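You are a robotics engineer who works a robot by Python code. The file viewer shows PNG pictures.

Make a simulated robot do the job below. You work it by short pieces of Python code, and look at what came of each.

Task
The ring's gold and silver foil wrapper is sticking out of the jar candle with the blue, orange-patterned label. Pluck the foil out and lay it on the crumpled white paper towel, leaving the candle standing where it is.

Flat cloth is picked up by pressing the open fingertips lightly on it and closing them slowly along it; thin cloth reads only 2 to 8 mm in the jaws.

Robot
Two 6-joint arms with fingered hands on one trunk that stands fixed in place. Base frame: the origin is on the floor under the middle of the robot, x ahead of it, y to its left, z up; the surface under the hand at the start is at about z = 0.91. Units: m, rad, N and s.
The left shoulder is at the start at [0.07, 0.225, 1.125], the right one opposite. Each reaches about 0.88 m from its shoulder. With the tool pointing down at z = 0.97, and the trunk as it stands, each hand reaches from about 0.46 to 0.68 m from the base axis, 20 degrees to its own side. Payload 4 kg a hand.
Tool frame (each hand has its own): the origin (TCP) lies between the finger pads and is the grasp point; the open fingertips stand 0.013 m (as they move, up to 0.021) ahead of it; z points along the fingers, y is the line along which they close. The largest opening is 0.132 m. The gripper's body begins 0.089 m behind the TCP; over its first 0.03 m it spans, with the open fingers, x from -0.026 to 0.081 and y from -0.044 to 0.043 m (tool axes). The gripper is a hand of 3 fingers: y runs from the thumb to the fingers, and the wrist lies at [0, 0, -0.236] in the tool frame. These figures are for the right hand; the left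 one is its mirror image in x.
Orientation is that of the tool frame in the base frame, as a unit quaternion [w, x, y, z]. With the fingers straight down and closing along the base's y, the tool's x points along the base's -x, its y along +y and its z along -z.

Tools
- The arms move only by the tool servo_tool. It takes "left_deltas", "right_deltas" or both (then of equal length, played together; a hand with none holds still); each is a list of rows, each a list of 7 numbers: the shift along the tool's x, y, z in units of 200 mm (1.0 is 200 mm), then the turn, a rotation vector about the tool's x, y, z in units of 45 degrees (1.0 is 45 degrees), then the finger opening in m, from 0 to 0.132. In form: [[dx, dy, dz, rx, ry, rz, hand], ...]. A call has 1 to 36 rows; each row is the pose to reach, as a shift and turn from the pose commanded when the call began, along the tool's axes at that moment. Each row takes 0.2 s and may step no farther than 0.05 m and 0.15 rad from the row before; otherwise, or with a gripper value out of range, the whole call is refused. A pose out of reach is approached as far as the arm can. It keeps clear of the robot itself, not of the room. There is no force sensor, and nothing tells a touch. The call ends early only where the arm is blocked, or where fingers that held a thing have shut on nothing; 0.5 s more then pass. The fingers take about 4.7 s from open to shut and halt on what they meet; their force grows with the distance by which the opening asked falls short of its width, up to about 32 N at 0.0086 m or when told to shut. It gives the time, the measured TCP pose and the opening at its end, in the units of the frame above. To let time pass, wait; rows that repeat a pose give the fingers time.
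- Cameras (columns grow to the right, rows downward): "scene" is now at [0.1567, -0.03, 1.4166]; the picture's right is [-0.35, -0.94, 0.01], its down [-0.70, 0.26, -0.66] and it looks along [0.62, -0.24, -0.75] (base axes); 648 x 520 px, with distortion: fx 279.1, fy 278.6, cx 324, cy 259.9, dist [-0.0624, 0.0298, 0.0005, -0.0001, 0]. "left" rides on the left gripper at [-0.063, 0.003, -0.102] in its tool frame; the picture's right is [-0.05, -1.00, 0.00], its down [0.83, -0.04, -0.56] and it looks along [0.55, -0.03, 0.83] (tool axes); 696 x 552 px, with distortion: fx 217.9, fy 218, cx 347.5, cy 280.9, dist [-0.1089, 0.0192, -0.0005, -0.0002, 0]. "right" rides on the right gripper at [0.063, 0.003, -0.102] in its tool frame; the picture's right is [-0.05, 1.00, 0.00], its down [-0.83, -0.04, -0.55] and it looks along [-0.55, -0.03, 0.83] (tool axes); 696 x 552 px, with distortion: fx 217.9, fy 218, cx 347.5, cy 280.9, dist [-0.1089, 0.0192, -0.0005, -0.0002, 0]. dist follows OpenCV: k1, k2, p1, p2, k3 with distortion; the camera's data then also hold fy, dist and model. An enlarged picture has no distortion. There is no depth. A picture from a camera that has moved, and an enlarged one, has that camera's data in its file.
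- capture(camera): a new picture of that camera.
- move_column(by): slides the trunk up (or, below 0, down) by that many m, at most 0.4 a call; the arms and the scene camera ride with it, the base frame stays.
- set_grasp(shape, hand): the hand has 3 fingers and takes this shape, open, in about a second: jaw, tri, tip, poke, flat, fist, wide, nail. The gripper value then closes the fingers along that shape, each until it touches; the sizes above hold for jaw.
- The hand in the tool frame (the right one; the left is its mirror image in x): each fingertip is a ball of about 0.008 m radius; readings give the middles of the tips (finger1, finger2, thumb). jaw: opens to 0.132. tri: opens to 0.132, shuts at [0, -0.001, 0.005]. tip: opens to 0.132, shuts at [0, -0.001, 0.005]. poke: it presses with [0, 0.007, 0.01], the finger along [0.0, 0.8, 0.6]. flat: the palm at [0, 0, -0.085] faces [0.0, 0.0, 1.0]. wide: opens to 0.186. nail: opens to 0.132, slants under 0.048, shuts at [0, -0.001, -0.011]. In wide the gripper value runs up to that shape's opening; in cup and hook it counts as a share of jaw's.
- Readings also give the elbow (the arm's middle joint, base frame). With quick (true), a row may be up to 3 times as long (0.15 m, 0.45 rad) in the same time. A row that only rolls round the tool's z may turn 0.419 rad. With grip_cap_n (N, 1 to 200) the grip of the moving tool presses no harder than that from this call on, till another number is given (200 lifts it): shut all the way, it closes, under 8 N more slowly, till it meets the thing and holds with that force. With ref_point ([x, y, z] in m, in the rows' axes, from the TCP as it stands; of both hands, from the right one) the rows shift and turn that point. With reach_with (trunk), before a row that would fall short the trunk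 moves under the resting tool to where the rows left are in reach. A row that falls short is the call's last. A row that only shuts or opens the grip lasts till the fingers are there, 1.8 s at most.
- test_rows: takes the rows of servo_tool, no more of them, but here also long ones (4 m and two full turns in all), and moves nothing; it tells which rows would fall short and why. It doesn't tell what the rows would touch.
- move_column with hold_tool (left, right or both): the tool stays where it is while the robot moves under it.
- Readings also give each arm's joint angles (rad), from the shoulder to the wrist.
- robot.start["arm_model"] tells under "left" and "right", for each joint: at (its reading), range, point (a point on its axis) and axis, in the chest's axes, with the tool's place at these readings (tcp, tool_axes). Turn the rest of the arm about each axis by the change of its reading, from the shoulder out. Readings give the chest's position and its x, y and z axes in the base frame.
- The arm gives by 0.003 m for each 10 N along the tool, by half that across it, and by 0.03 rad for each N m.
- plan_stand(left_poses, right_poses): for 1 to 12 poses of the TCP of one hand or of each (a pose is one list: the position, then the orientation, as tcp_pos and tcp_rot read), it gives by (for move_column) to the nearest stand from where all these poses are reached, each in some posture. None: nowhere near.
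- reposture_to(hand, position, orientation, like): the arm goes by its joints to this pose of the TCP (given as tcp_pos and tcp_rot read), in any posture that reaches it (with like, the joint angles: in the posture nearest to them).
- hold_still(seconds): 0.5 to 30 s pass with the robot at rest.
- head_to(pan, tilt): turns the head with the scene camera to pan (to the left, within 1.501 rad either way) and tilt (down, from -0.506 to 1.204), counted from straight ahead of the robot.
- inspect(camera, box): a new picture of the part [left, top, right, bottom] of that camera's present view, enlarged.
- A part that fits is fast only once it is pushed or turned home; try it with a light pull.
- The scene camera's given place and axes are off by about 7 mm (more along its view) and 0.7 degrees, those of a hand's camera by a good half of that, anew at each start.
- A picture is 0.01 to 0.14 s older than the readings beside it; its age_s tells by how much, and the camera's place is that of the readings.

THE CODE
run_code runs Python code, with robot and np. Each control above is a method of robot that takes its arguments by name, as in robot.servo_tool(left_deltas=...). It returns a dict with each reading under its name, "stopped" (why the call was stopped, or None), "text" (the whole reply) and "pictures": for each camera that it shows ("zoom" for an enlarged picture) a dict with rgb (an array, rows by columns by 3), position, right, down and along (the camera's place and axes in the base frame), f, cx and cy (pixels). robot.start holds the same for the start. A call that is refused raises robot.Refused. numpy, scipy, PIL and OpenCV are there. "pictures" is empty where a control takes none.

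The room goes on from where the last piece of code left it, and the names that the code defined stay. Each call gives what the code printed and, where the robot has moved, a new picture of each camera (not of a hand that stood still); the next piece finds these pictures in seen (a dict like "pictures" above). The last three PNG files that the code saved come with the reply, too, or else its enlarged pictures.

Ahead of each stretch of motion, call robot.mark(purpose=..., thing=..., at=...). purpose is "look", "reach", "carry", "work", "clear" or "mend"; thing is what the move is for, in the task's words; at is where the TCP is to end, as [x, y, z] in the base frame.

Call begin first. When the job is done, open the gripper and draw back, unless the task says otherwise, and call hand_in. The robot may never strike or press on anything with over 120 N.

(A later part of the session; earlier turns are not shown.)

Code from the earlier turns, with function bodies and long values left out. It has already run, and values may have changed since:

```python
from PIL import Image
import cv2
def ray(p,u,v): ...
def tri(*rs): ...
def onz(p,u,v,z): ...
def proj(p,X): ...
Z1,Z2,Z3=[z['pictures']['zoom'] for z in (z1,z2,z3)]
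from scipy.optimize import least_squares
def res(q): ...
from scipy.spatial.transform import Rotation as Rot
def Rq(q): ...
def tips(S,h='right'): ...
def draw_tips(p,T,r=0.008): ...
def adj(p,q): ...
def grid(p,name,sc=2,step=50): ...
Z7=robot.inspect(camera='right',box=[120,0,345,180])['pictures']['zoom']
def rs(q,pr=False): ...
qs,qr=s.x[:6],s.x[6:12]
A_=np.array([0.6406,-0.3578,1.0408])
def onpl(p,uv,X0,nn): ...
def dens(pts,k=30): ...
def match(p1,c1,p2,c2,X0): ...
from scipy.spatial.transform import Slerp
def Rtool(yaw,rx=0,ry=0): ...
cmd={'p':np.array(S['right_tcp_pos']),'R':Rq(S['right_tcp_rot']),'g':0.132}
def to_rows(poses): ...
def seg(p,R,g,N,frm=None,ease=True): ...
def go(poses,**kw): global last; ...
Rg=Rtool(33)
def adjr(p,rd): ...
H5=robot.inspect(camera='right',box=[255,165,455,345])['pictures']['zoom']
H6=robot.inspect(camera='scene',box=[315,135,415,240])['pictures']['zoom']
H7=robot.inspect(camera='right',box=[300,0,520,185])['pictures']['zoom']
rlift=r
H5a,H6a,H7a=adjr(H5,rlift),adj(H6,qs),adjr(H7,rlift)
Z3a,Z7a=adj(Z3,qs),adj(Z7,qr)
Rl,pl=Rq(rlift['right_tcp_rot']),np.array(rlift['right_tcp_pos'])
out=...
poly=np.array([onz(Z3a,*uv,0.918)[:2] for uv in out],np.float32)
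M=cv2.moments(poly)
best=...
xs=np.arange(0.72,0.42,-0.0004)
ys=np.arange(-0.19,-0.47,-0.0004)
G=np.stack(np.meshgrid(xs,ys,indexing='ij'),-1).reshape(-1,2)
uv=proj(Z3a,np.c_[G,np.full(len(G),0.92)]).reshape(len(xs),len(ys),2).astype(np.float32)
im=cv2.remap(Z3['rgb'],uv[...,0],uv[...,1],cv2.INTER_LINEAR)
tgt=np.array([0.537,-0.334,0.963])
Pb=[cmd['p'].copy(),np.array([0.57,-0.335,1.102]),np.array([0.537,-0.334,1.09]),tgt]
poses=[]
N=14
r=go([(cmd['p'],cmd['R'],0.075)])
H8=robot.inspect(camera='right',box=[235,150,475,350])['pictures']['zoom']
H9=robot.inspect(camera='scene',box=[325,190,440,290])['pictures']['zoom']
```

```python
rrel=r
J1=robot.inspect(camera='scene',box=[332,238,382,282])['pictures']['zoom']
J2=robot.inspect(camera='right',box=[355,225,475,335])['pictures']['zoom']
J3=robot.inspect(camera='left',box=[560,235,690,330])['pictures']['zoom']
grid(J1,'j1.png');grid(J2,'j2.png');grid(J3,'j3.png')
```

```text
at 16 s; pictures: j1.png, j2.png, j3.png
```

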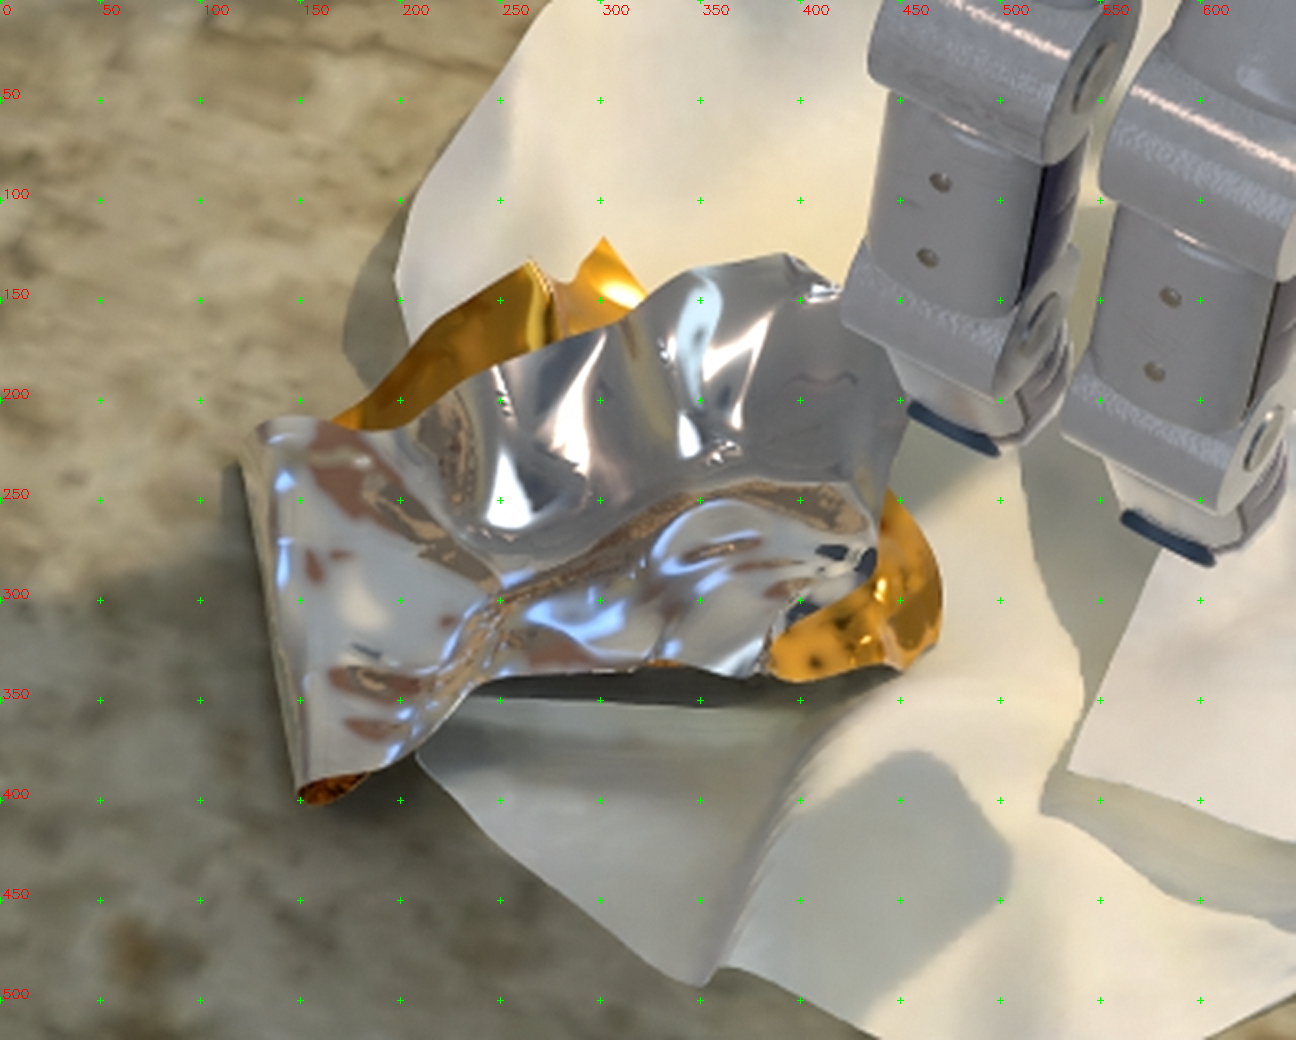

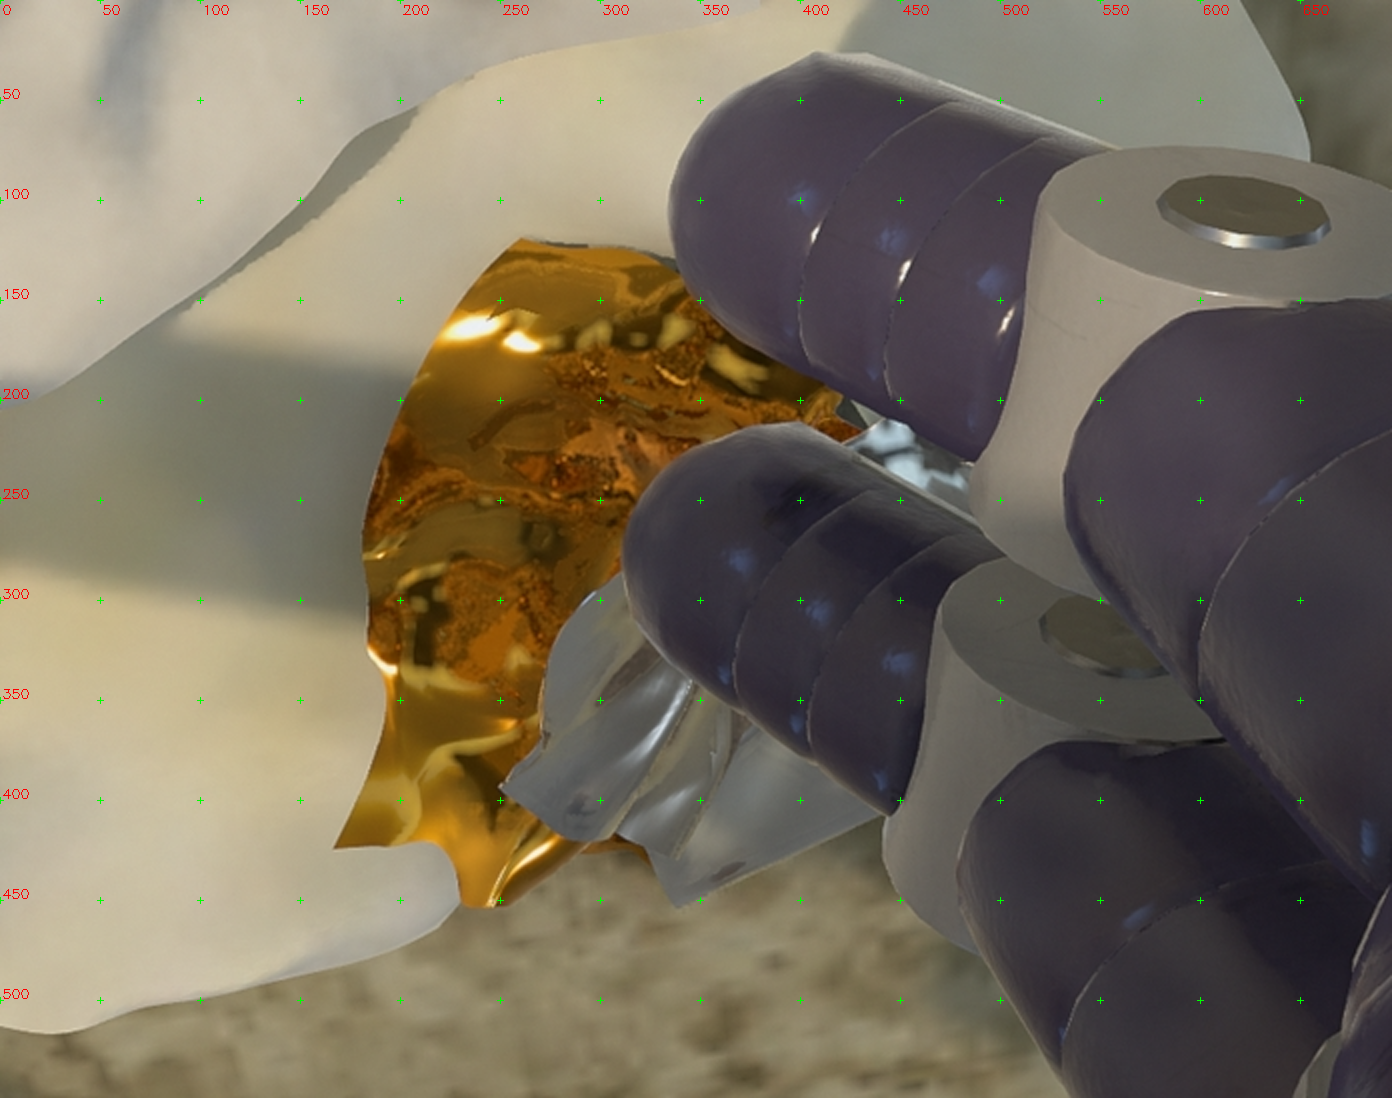

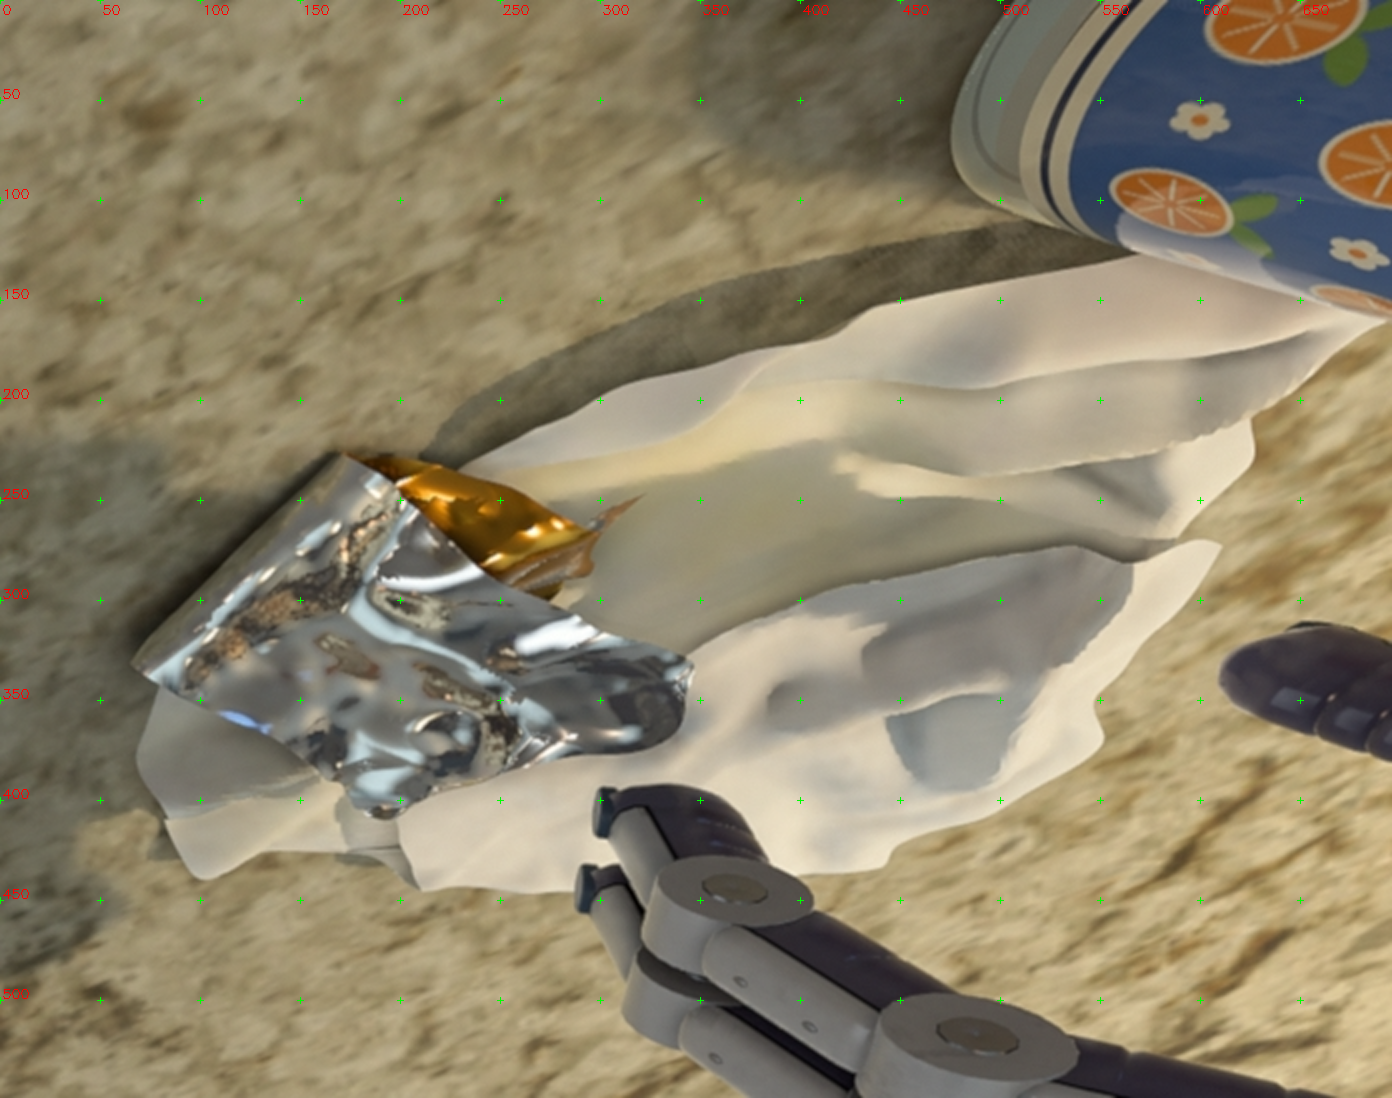

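```python
J1a,J2a=adj(J1,qs),adjr(J2,rrel);H9a=adj(H9,qs)
known={}
for nm,obs in {'goldfar':((J1a,302,119),(J2a,167,424)),'goldbump':((J1a,265,129),(J2a,246,453)),'goldnear':((J1a,451,336),(J2a,261,119)),'silverfar':((J1a,393,127),(J2a,250,393)),'silverfar2':((J1a,345,135),(J2a,338,454)),'silverfar3':((J1a,393,127),(J2a,300,420))}.items():
    known[nm]=tri(*[ray(*o) for o in obs]);print(nm,known[nm])
cl={'goldfar':((J1a,302,119),(J2a,167,424),(321,248)),'goldbump':((J1a,265,129),(J2a,246,453),(296,266)),'ridge near':((J1a,149,397),(66,332)),'ridge far':((J1a,122,225),(170,227)),
 'flaptip':((Z3a,370,305),(H7a,229,317),(609,272)),'tcorner':((J1a,352,493),(102,440))}
def rl(q,pr=False):
    o=[]
    for k,ob in cl.items():
        rr=[ray(*x) for x in ob[:-1]]+[ray(adj(J3,q),*ob[-1])];X,e=tri(*rr)
        for oo,d in rr:o+=list(np.cross(X-oo,d)/0.001)
        if pr:print(k,X,e)
    return np.r_[o,q[:3]/0.004,q[3:]/0.007]
sl=least_squares(rl,np.zeros(6),x_scale=0.003,loss='soft_l1');ql=sl.x;print(ql);rl(ql,True);J3a=adj(J3,ql)
for nm,obs in {'sil':((J2a,250,393),(J3a,346,332)),'sil2':((J2a,338,454),(J3a,346,332)),'sil3':((J1a,393,127),(J3a,346,332)),'sil4':((J1a,345,135),(J3a,346,332)),'silnear':((J1a,438,280),(J3a,190,409))}.items():
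    print(nm,tri(*[ray(*o) for o in obs]))
print('far silver edge');match(J1a,[(150,208),(200,213),(235,188),(280,172),(320,155)],J3a,[(170,227),(200,243),(240,283),(280,302),(305,317),(346,332)],A_)
print('near silver edge');match(J1a,[(185,385),(215,365),(240,340),(290,335),(330,331),(380,335)],J3a,[(66,332),(100,352),(140,370),(170,392),(190,409),(230,390)],A_)
print('far gold edge');match(J1a,[(180,203),(210,168),(240,147)],J3a,[(170,227),(220,232),(250,240),(296,266)],A_)
for uv in [(198,135),(209,378),(352,493)]:print(uv,onz(J1a,*uv,0.917))
```

```text
goldfar (array([ 0.5749, -0.2779,  0.9263]), [0.0019, 0.0019])
goldbump (array([ 0.5693, -0.2663,  0.9326]), [0.0017, 0.0017])
goldnear (array([ 0.5261, -0.2903,  0.9048]), [0.0019, 0.0019])
silverfar (array([ 0.5496, -0.2838,  0.9466]), [0.0021, 0.0021])
silverfar2 (array([ 0.5473, -0.2709,  0.9529]), [0.0033, 0.0033])
silverfar3 (array([ 0.5448, -0.2801,  0.9537]), [0.003, 0.003])
[ 0.0014 -0.0014  0.0001 -0.     -0.0067 -0.0157]
goldfar [ 0.5732 -0.2774  0.9271] [0.0011, 0.003, 0.002]
goldbump [ 0.5681 -0.2657  0.9326] [0.0009, 0.0029, 0.0023]
ridge near [ 0.5224 -0.2219  0.9155] [0.0004, 0.0004]
ridge far [ 0.5704 -0.2368  0.9108] [0.0003, 0.0003]
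flaptip [ 0.5692 -0.3672  0.9384] [0.0028, 0.0024, 0.0035]
tcorner [ 0.4788 -0.2446  0.932 ] [0.0027, 0.0027]
sil (array([ 0.5492, -0.2822,  0.947 ]), [0.0026, 0.0026])
sil2 (array([ 0.5511, -0.2689,  0.953 ]), [0.0001, 0.0001])
sil3 (array([ 0.5466, -0.2831,  0.946 ]), [0.0007, 0.0007])
sil4 (array([ 0.5483, -0.2739,  0.9487]), [0.0017, 0.0017])
silnear (array([ 0.5042, -0.2695,  0.9418]), [0.0071, 0.0071])
far silver edge
(150, 208) [196. 241.] [ 0.5678 -0.2417  0.917 ] unw [-0.0611  0.1358  0.1092] 0.0001
(200, 213) [211. 254.] [ 0.5626 -0.2507  0.9175] unw [-0.0688  0.1297  0.1058] 0.0
(235, 188) [245. 286.] [ 0.5561 -0.2546  0.9302] unw [-0.0714  0.1289  0.0912] 0.0
(280, 172) [275. 299.] [ 0.5532 -0.2627  0.9349] unw [-0.0754  0.1226  0.0847] 0.0
(320, 155) [303. 316.] [ 0.5498 -0.2694  0.9408] unw [-0.0787  0.118   0.0772] 0.0
near silver edge
(185, 385) [ 90. 346.] [ 0.5193 -0.228   0.9207] unw [-0.0959  0.1682  0.0921] 0.0
(215, 365) [113. 358.] [ 0.5177 -0.2332  0.9264] unw [-0.0973  0.1642  0.0855] 0.0001
(240, 340) [140. 370.] [ 0.5169 -0.2376  0.9331] unw [-0.0973  0.1605  0.0784] 0.0
(290, 335) [160. 385.] [ 0.5122 -0.2457  0.9363] unw [-0.1032  0.155   0.0727] 0.0001
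(330, 331) [177. 398.] [ 0.5082 -0.252   0.9394] unw [-0.108   0.1509  0.0676] 0.0
(380, 335) [190. 409.] [ 0.5034 -0.2601  0.9403] unw [-0.1149  0.1455  0.064 ] 0.0001
far gold edge
(180, 203) [210. 231.] [ 0.5703 -0.2499  0.9131] unw [-0.0636  0.1273  0.1125] 0.0
(210, 168) [250. 240.] [ 0.5709 -0.2564  0.9207] unw [-0.0628  0.1212  0.1046] 0.0
(240, 147) [279. 256.] [ 0.5681 -0.2612  0.928 ] unw [-0.0646  0.1179  0.0962] 0.0
(198, 135) [ 0.5836 -0.2596  0.917 ]
(209, 378) [ 0.522  -0.2347  0.917 ]
(352, 493) [ 0.4863 -0.2488  0.917 ]
at 16 s; pictures: none, as the robot has not moved
```

```python
O=np.array([0.546,-0.229,0]);av=np.array([0.955,-0.296,0]);bv=np.array([-0.296,-0.955,0]);zv=np.array([0,0,1.])
def W(a,b,z):return O+a*av+b*bv+z*zv
def abz(X):X=np.atleast_2d(X);return np.c_[(X-O)@av,(X-O)@bv,X[:,2]]
Rm=Rtool(-15,-30)
def tipsat(p,R,g):return p+np.array([[.012,g/2+.008,.005],[-.012,g/2+.008,.005],[0,-g/2-.009,.004]])@R.T
pre=W(-0.006,0.066,0.977)
poses=seg(pre,Rm,0.044,11)
poses=[(p+zv*0.012*np.sin(np.pi*((i+1)/11)**0.7),R,g) for i,(p,R,g) in enumerate(poses)]
for q in poses:print(abz(tipsat(*q)).round(3).tolist())
way=poses+[(W(-0.006,0.036,0.943),Rm,0.04),(W(-0.006,0.05,0.985),Rm,0.04),(W(0.012,0.10,0.955),Rm,0.04),(W(0.012,0.16,1.06),Rm,0.04)]
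print(robot.test_rows(right_deltas=[[float(x) for x in r] for r in to_rows(way)])['text'])
```

```text
[[-0.019, 0.082, 0.965], [-0.004, 0.064, 0.966], [0.056, 0.132, 0.965]]
[[-0.019, 0.079, 0.971], [-0.003, 0.061, 0.971], [0.051, 0.13, 0.968]]
[[-0.019, 0.073, 0.975], [-0.001, 0.057, 0.976], [0.045, 0.127, 0.969]]
[[-0.019, 0.066, 0.98], [0.0, 0.052, 0.981], [0.038, 0.124, 0.969]]
[[-0.019, 0.059, 0.984], [0.001, 0.048, 0.985], [0.029, 0.119, 0.968]]
[[-0.019, 0.053, 0.987], [0.003, 0.043, 0.988], [0.021, 0.114, 0.967]]
[[-0.019, 0.047, 0.989], [0.004, 0.04, 0.991], [0.013, 0.108, 0.965]]
[[-0.019, 0.042, 0.991], [0.004, 0.038, 0.992], [0.006, 0.102, 0.963]]
[[-0.019, 0.039, 0.991], [0.005, 0.037, 0.992], [-0.0, 0.097, 0.961]]
[[-0.019, 0.038, 0.99], [0.005, 0.036, 0.99], [-0.004, 0.093, 0.96]]
[[-0.019, 0.038, 0.988], [0.005, 0.037, 0.988], [-0.005, 0.091, 0.958]]
every row is in reach
right fingertips at the last pose, as now bent (base frame): [[0.508, -0.342, 1.077], [0.531, -0.348, 1.077], [0.5, -0.422, 1.032]]
at 16 s; pictures: scene
```

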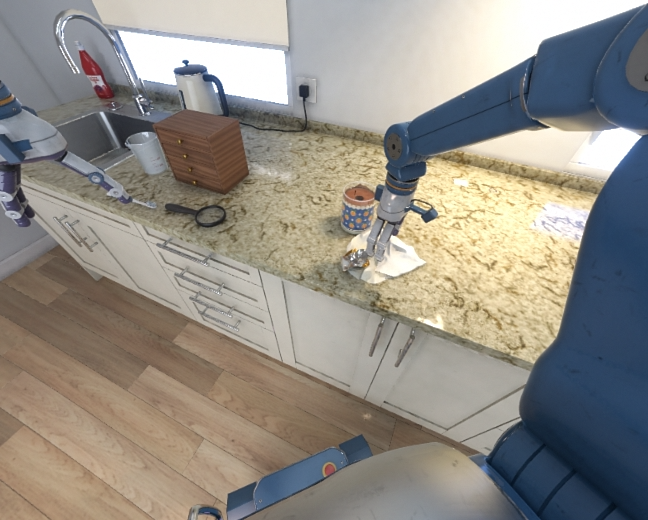

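```python
robot.mark(purpose='mend',thing='gold and silver foil wrapper',at=[float(x) for x in W(-0.006,0.036,0.943)])
r=go(poses);rpre=r
K1=robot.inspect(camera='right',box=[270,170,430,320])['pictures']['zoom']
K2=robot.inspect(camera='scene',box=[325,215,420,290])['pictures']['zoom']
K3=robot.inspect(camera='left',box=[560,235,690,340])['pictures']['zoom']
grid(K1,'k1.png');Image.fromarray(K2['rgb']).save('k2.png');Image.fromarray(K3['rgb']).save('k3.png')
print(abz(tips(r)))
```

```text
None 19.0 [0.5212, -0.29, 0.9769] [0.038, 0.123, 0.957, 0.259] 0.0423 [[0.0115, 0.0295, 0.0049], [-0.012, 0.0293, 0.0048], [-0.0002, -0.031, 0.0048]] [2.768, 0.719, 0.0, 1.82, -0.168, -0.85, -1.517]
err [ 0.0005  0.0003 -0.0001] [-0.0062 -0.0059 -0.0077]
[[-0.0184  0.0382  0.9875]
 [ 0.0051  0.0374  0.9877]
 [-0.0042  0.0899  0.9571]]
at 19 s; pictures: scene, right, k1.png, k2.png, k3.png
```

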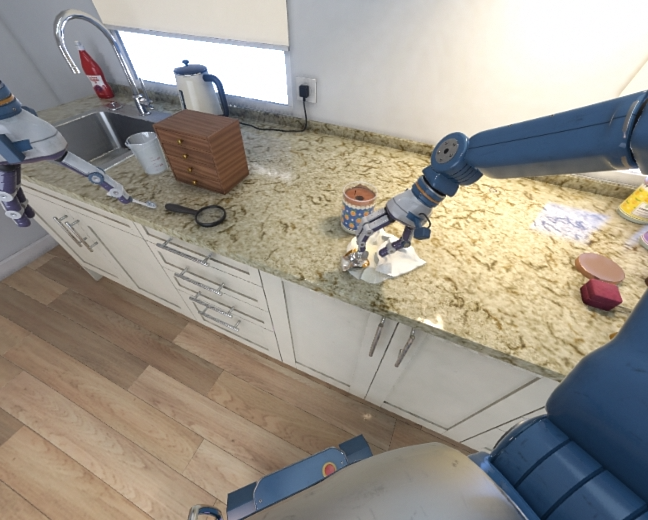

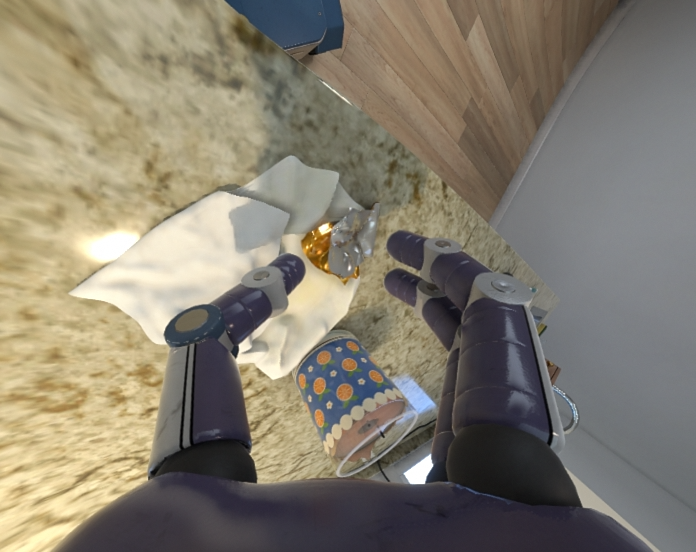

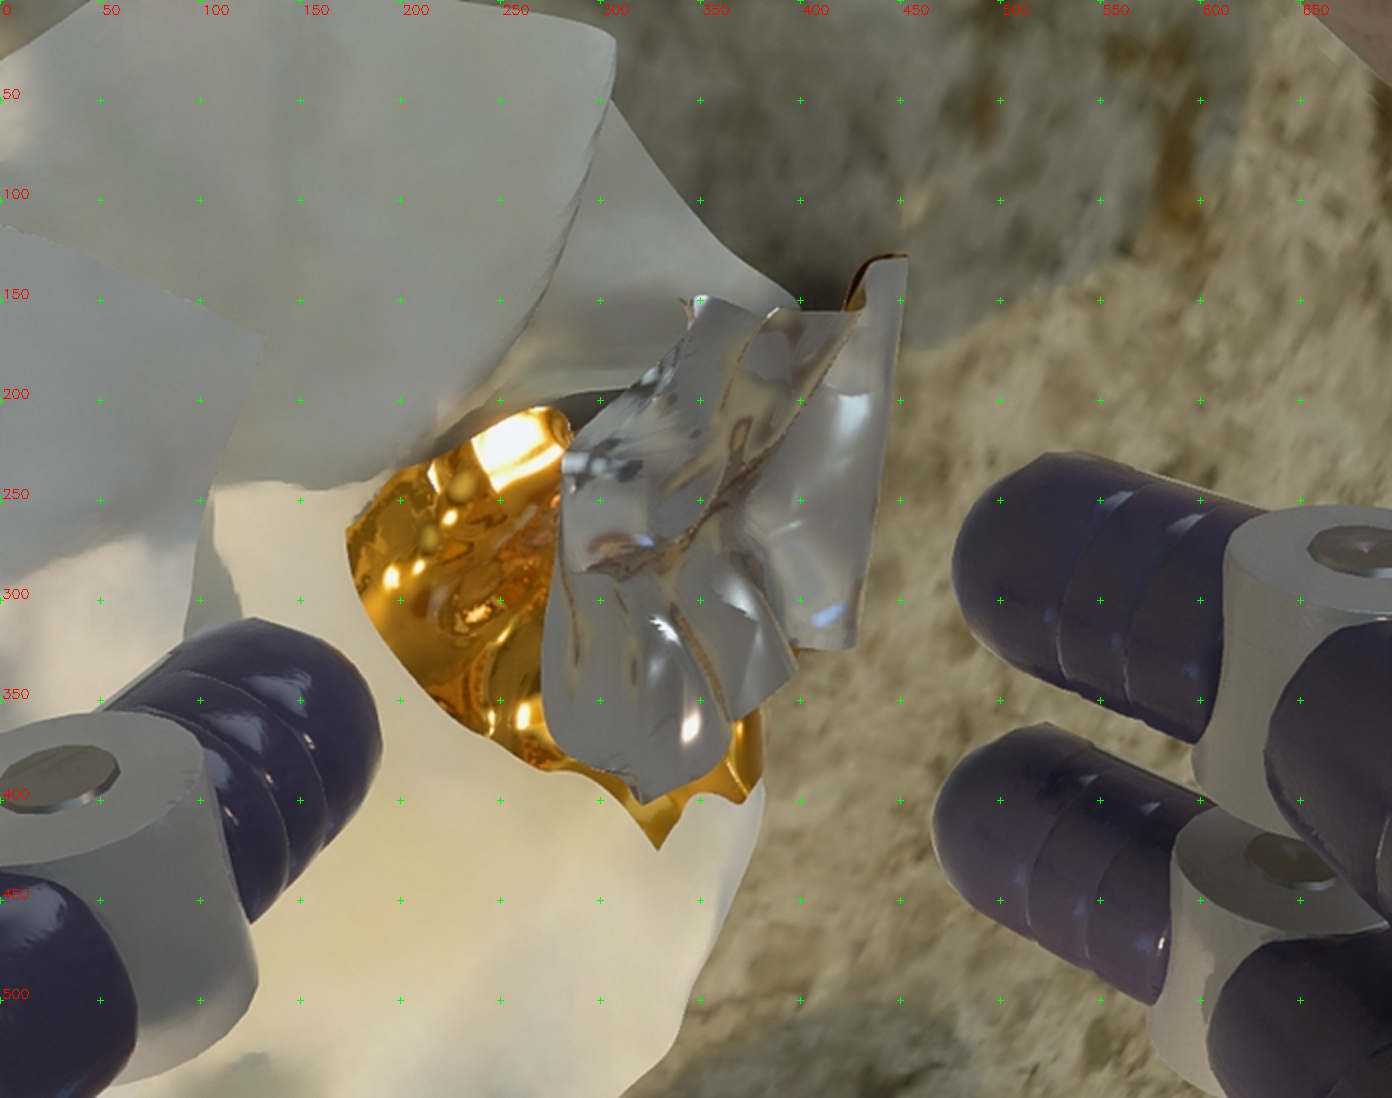

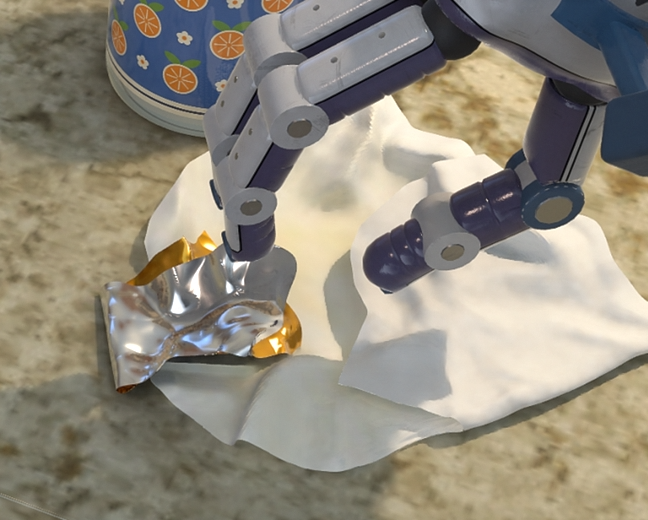

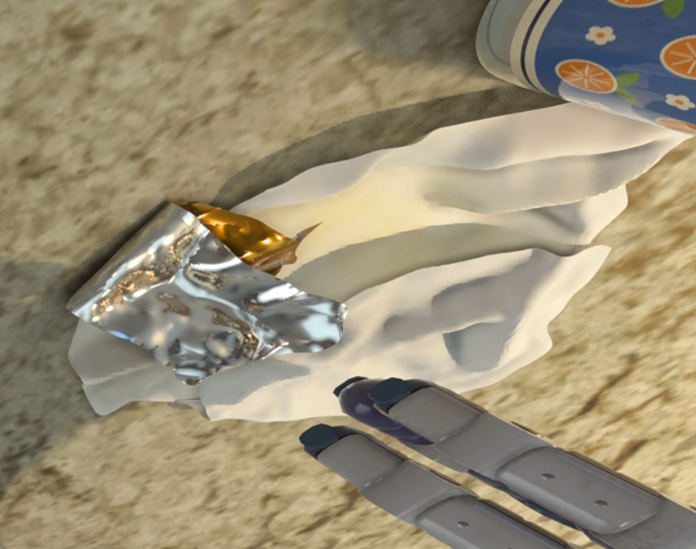

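```python
K1a,K2a,K3a=adjr(K1,rpre),adj(K2,qs),adj(K3,ql)
for nm,obs in {'ridge near':((K1a,453,128),(J1a,149,397),(J3a,66,332)),'ridge far':((K1a,428,323),(J1a,122,225),(J3a,170,227)),
 'goldfar':((K1a,329,425),(J1a,302,119),(J2a,167,424),(J3a,321,248)),'goldfar rr':((K1a,329,425),(J2a,167,424)),
 'goldnear':((K1a,173,266),(J1a,451,336),(J2a,261,119)),'goldnear rr':((K1a,173,266),(J2a,261,119)),'goldnear rs':((K1a,173,266),(J1a,451,336)),
 'silfar':((K1a,322,402),(J1a,393,127),(J3a,346,332)),'silfar rr':((K1a,322,402),(J2a,250,393)),'silfar rr2':((K1a,322,402),(J2a,338,454)),
 'silnear':((K1a,281,231),(J1a,438,280)),'silnear2':((K1a,350,148),(J1a,370,337),(J3a,190,409)),
 'flapcorner':((K1a,131,168),(K2a,339,384))}.items():
    X,e=tri(*[ray(*o) for o in obs]);print(nm,X,abz(X),e)
def match2(p1,c1,p2,c2):
    c2=dens(c2);R2=[ray(p2,*x) for x in c2]
    for uv in c1:
        o1,d1=ray(p1,*uv);e=np.array([(o1-o2)@np.cross(d1,d2)/np.linalg.norm(np.cross(d1,d2)) for o2,d2 in R2])
        for i in list(np.where(np.diff(np.sign(e)))[0]) or [np.argmin(abs(e))]:
            X,er=tri((o1,d1),R2[i]);print(uv,c2[i].round(),abz(X),er[0])
edge=[(320,190),(281,231),(278,270),(271,320),(275,365),(300,384)]
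print('with left');match2(K1a,edge,K3a,[(190,385),(215,370),(250,360),(280,351),(320,351),(340,338),(347,307)])
print('with scene');match2(K1a,edge,K2a,[(250,355),(258,340),(283,325),(286,300),(297,268),(288,251),(265,243)])
```

```text
ridge near [ 0.5233 -0.2211  0.9165] [[-0.024  -0.0008  0.9165]] [0.0017, 0.0013, 0.001]
ridge far [ 0.5717 -0.2366  0.9119] [[ 0.0268 -0.0003  0.9119]] [0.003, 0.0015, 0.0017]
goldfar [ 0.5733 -0.2777  0.9271] [[0.0405 0.0384 0.9271]] [0.0007, 0.0013, 0.0027, 0.0022]
goldfar rr [ 0.5771 -0.2769  0.925 ] [[0.0438 0.0366 0.925 ]] [0.0009, 0.0009]
goldnear [ 0.5268 -0.291   0.9047] [[0.     0.0649 0.9047]] [0.0016, 0.0023, 0.0019]
goldnear rr [ 0.5254 -0.2928  0.9113] [[-0.0008  0.067   0.9113]] [0.0007, 0.0007]
goldnear rs [ 0.5278 -0.2921  0.9017] [[0.0013 0.0657 0.9017]] [0.0015, 0.0015]
silfar [ 0.5475 -0.2832  0.9466] [[0.0175 0.0513 0.9466]] [0.0019, 0.0006, 0.0016]
silfar rr [ 0.5518 -0.2826  0.9455] [[0.0214 0.0495 0.9455]] [0.0008, 0.0008]
silfar rr2 [ 0.5345 -0.2886  0.9716] [[0.0067 0.0603 0.9716]] [0.0046, 0.0046]
silnear [ 0.5138 -0.2772  0.9397] [[-0.0165  0.0555  0.9397]] [0.001, 0.001]
silnear2 [ 0.5047 -0.2587  0.9407] [[-0.0306  0.0406  0.9407]] [0.0017, 0.0012, 0.0008]
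flapcorner [ 0.4987 -0.2939  0.9174] [[-0.026   0.076   0.9174]] [0.0013, 0.0013]
with left
(320, 190) [218. 369.] [[-0.022   0.0463  0.9397]] 0.0001
(281, 231) [248. 361.] [[-0.0153  0.0545  0.939 ]] 0.0001
(278, 270) [274. 353.] [[-0.0087  0.0565  0.941 ]] 0.0001
(271, 320) [317. 351.] [[-0.0016  0.061   0.9464]] 0.0001
(275, 365) [342. 330.] [[0.0085 0.0605 0.9457]] 0.0001
(300, 384) [346. 310.] [[0.0153 0.0547 0.9445]] 0.0001
with scene
(320, 190) [284. 318.] [[-0.0264  0.0533  0.9524]] 0.0001
(281, 231) [284. 315.] [[-0.0168  0.0563  0.9426]] 0.0001
(278, 270) [287. 297.] [[-0.0102  0.0581  0.9443]] 0.0001
(271, 320) [296. 272.] [[-0.0025  0.0618  0.948 ]] 0.0001
(275, 365) [289. 252.] [[0.0076 0.0613 0.9473]] 0.0
(300, 384) [266. 243.] [[0.0151 0.0548 0.9445]] 0.0003
at 19 s; pictures: none, as the robot has not moved
```

```python
def bez(Pb,R,g,N,R0_=None):
    out=[];sl=Slerp([0,1],Rot.from_matrix([cmd['R'],R]))
    for i in range(1,N+1):
        t=i/N;e=t*t*(3-2*t);Q=[np.array(x) for x in Pb]
        while len(Q)>1:Q=[Q[j]*(1-e)+Q[j+1]*e for j in range(len(Q)-1)]
        out.append((Q[0],sl(e).as_matrix(),cmd['g']+(g-cmd['g'])*t))
    return out
poses=bez([cmd['p'],W(-0.006,0.056,0.952),W(-0.006,0.0345,0.9445)],Rm,0.034,6)
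for q in poses:print(abz(tipsat(*q)).round(3).tolist())
r=go(poses)
def look():
    global K1,K2,K3
    K1=robot.inspect(camera='right',box=[260,170,440,330])['pictures']['zoom']
    K2=robot.inspect(camera='scene',box=[325,215,430,295])['pictures']['zoom']
    K3=robot.inspect(camera='left',box=[560,235,696,345])['pictures']['zoom']
    for n,p in(('k1',K1),('k2',K2),('k3',K3)):Image.fromarray(p['rgb']).save(n+'.png')
look();print(abz(tips(r)))
```

```text
[[-0.019, 0.037, 0.984], [0.005, 0.036, 0.984], [-0.005, 0.089, 0.955]]
[[-0.019, 0.033, 0.975], [0.005, 0.033, 0.975], [-0.005, 0.083, 0.947]]
[[-0.019, 0.027, 0.966], [0.005, 0.026, 0.966], [-0.005, 0.076, 0.939]]
[[-0.019, 0.02, 0.959], [0.005, 0.019, 0.959], [-0.005, 0.067, 0.932]]
[[-0.019, 0.013, 0.954], [0.005, 0.012, 0.954], [-0.005, 0.059, 0.929]]
[[-0.019, 0.011, 0.953], [0.005, 0.01, 0.953], [-0.005, 0.055, 0.928]]
None 20.7 [0.5317, -0.2591, 0.9431] [0.038, 0.123, 0.957, 0.259] 0.0355 [[0.0119, 0.0249, 0.0051], [-0.0119, 0.0247, 0.005], [-0.0002, -0.0261, 0.0038]] [2.649, 0.593, 0.0, 1.84, 0.028, -0.731, -1.648]
err [ 0.0016  0.0011 -0.0014] [-0.0062 -0.0059 -0.0077]
[[-0.0177  0.0094  0.9512]
 [ 0.0061  0.0087  0.9514]
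 [-0.0035  0.0535  0.9266]]
at 21 s; pictures: scene, right, k1.png, k2.png, k3.png
```

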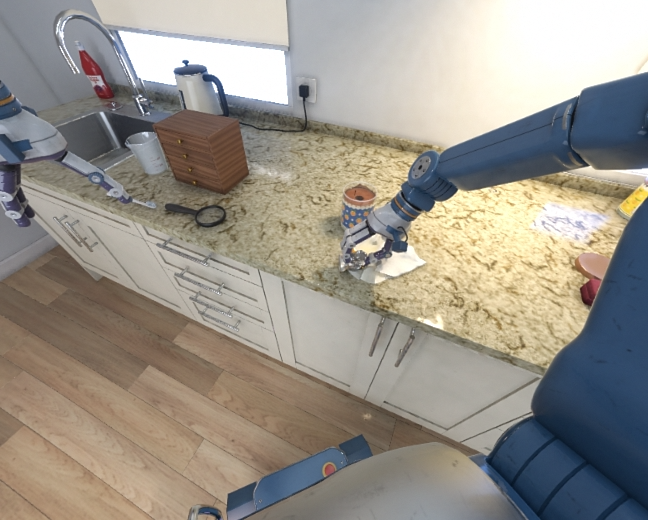

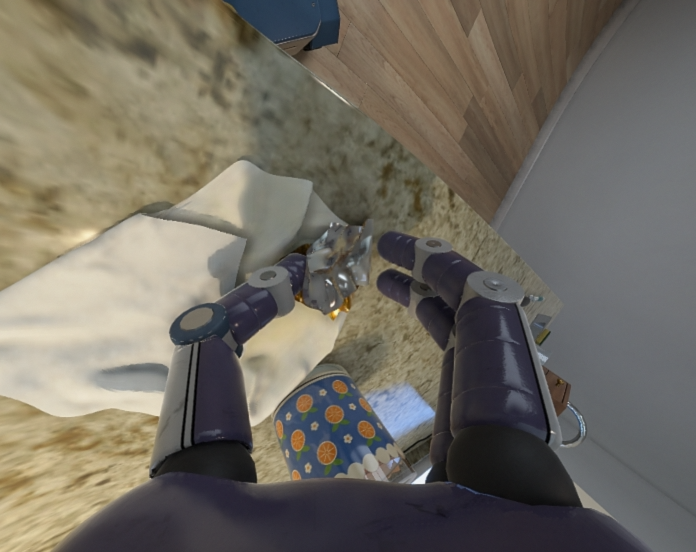

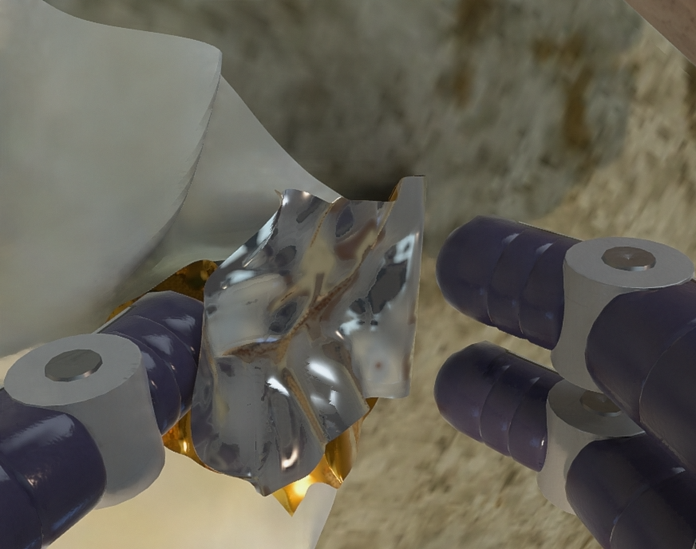

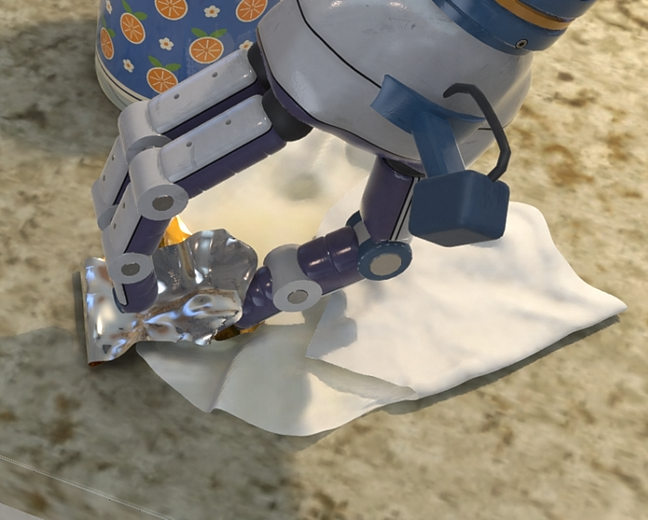

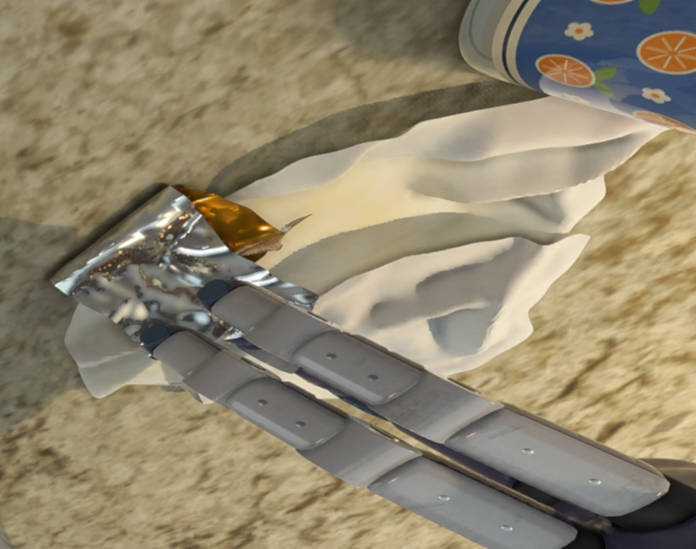

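```python
r=go([(cmd['p'],cmd['R'],0.0)],grip_cap_n=5)
look();print(abz(tips(r)))
```

```text
None 23.2 [0.5318, -0.2591, 0.9433] [0.039, 0.123, 0.957, 0.259] 0.0 [[0.0125, 0.0042, 0.0069], [-0.012, 0.0035, 0.0061], [0.0002, -0.0064, 0.0057]] [2.649, 0.593, 0.0, 1.84, 0.028, -0.731, -1.648]
err [ 0.0017  0.0011 -0.0012] [-0.0065 -0.0079 -0.0082]
[[-0.0174  0.0264  0.9393]
 [ 0.0071  0.0263  0.9399]
 [-0.0047  0.0356  0.9351]]
at 23 s; pictures: scene, right, k1.png, k2.png, k3.png
```

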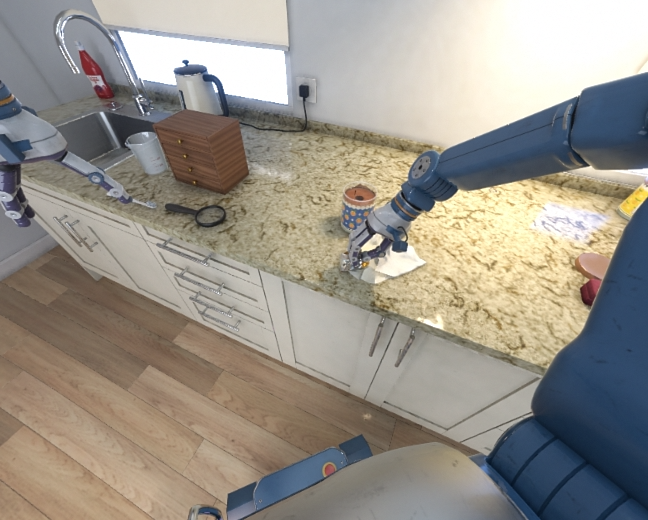

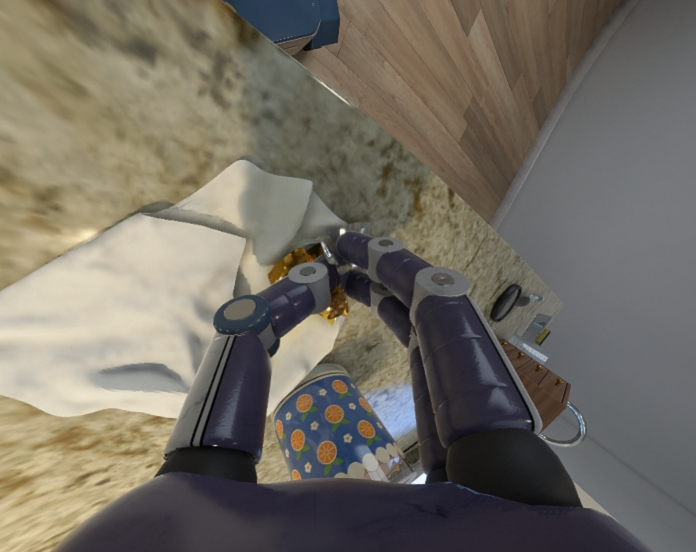

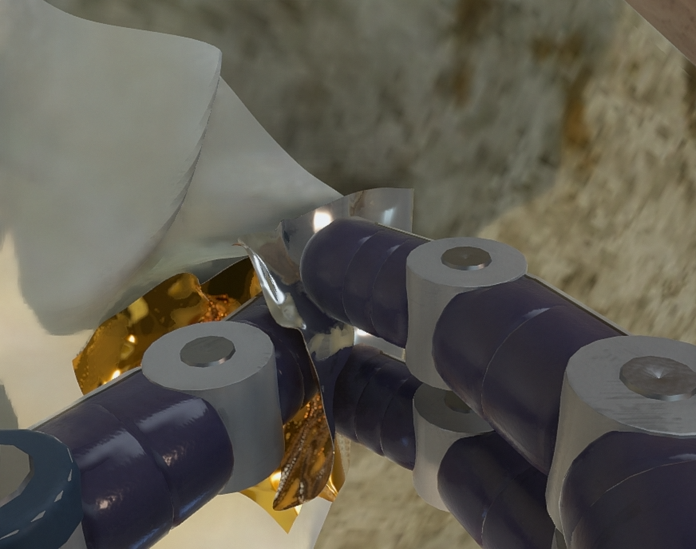

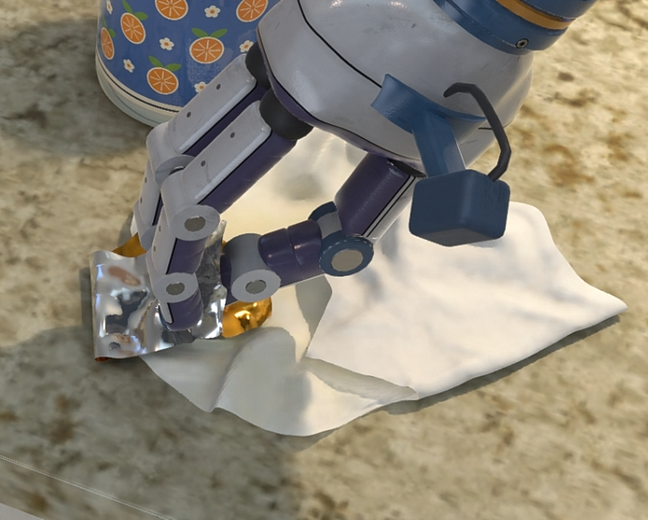

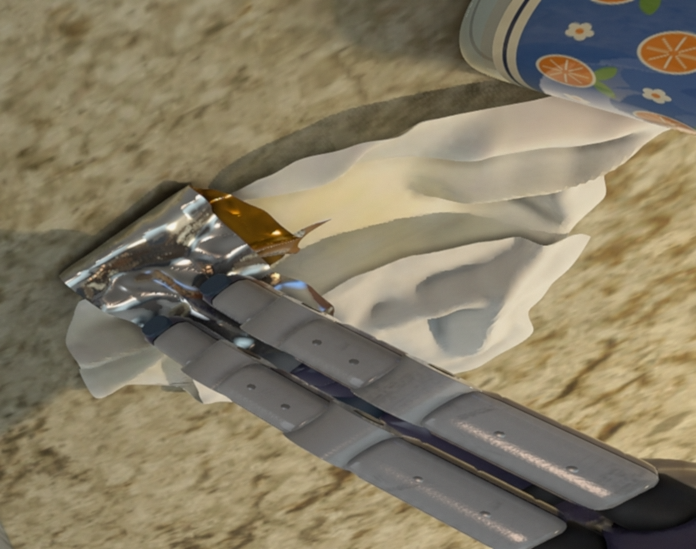

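```python
tg=W(0.015,0.098,0.9565);Rn=Rtool(-15,-22)
robot.mark(purpose='mend',thing='gold and silver foil wrapper, to the middle of the paper towel',at=[float(x) for x in tg])
poses=bez([cmd['p'],cmd['p']+zv*0.05,tg+zv*0.035,tg],Rn,0.0,12)
r=go(poses)
look();print(abz(tips(r)))
```

```text
None 26.0 [0.5333, -0.3266, 0.9563] [0.027, 0.128, 0.973, 0.191] 0.0 [[0.0125, 0.0042, 0.0069], [-0.012, 0.0035, 0.0061], [0.0002, -0.0064, 0.0057]] [2.693, 0.677, 0.0, 1.731, -0.265, -0.88, -1.475]
err [ 0.002   0.0004 -0.0002] [-0.0042 -0.0036 -0.0009]
[[0.004  0.091  0.9515]
 [0.0286 0.091  0.952 ]
 [0.0167 0.1007 0.9486]]
at 26 s; pictures: scene, right, k1.png, k2.png, k3.png
```

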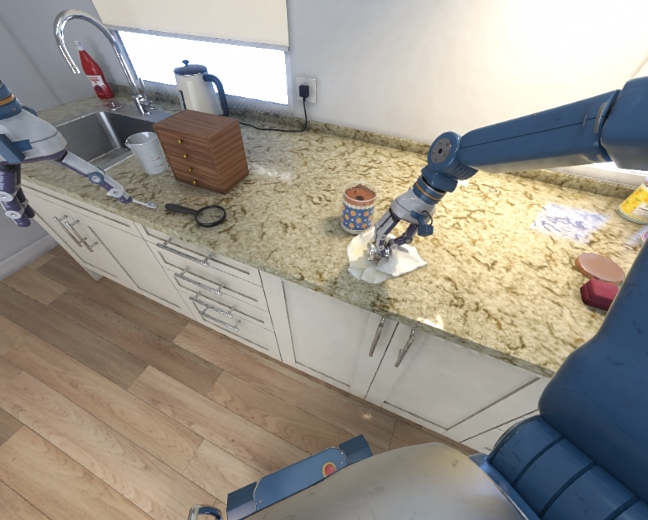

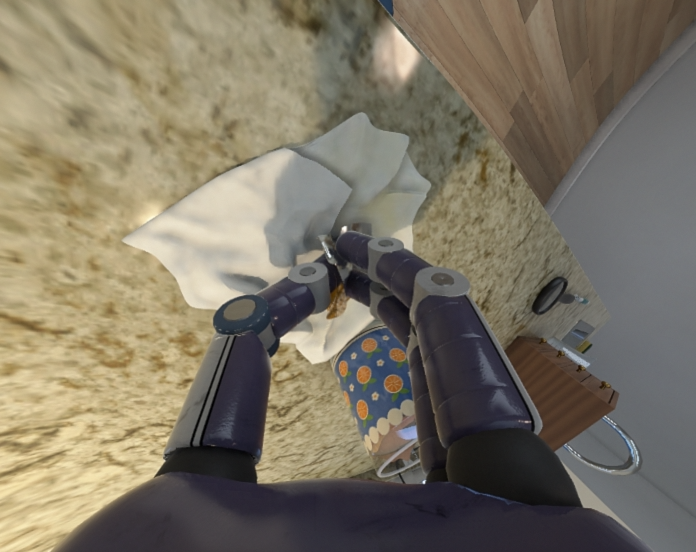

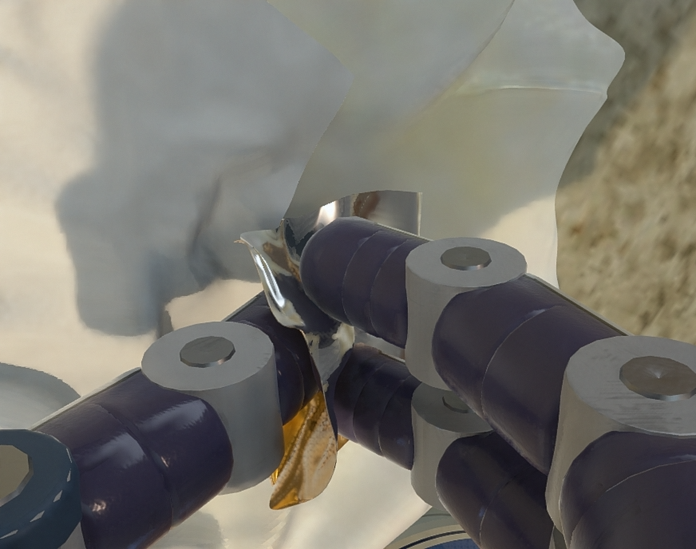

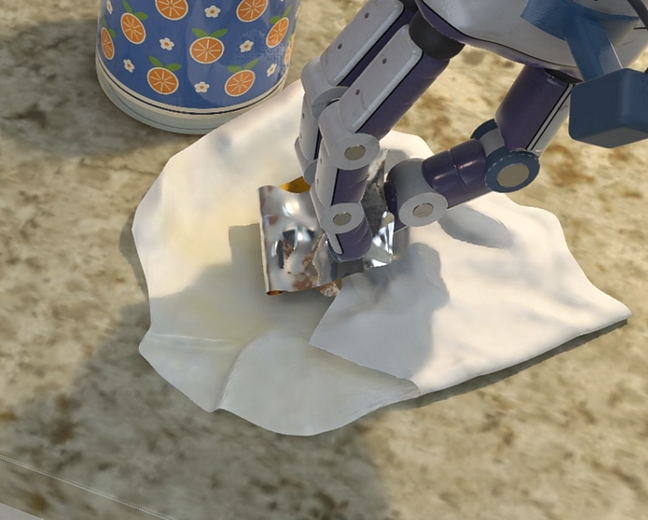

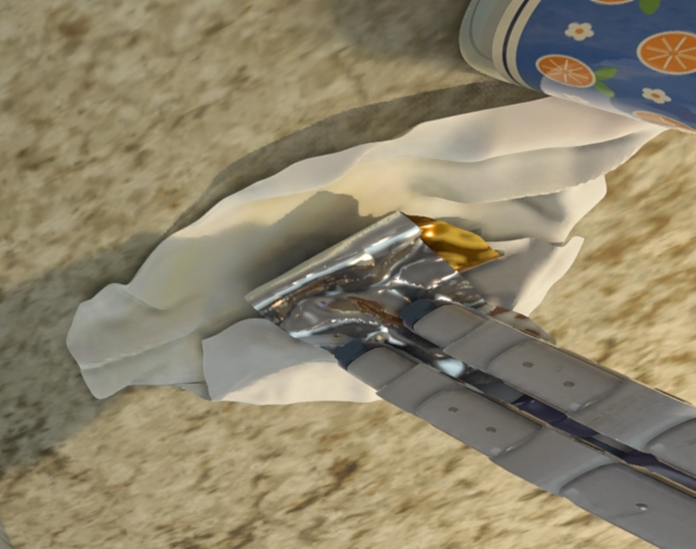

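```python
rpl=r
L1=robot.inspect(camera='scene',box=[358,232,404,270])['pictures']['zoom']
L2=robot.inspect(camera='right',box=[285,195,395,325])['pictures']['zoom']
L3=robot.inspect(camera='left',box=[600,260,680,315])['pictures']['zoom']
grid(L1,'l1.png');grid(L2,'l2.png');grid(L3,'l3.png')
```

```text
at 26 s; pictures: l1.png, l2.png, l3.png
```

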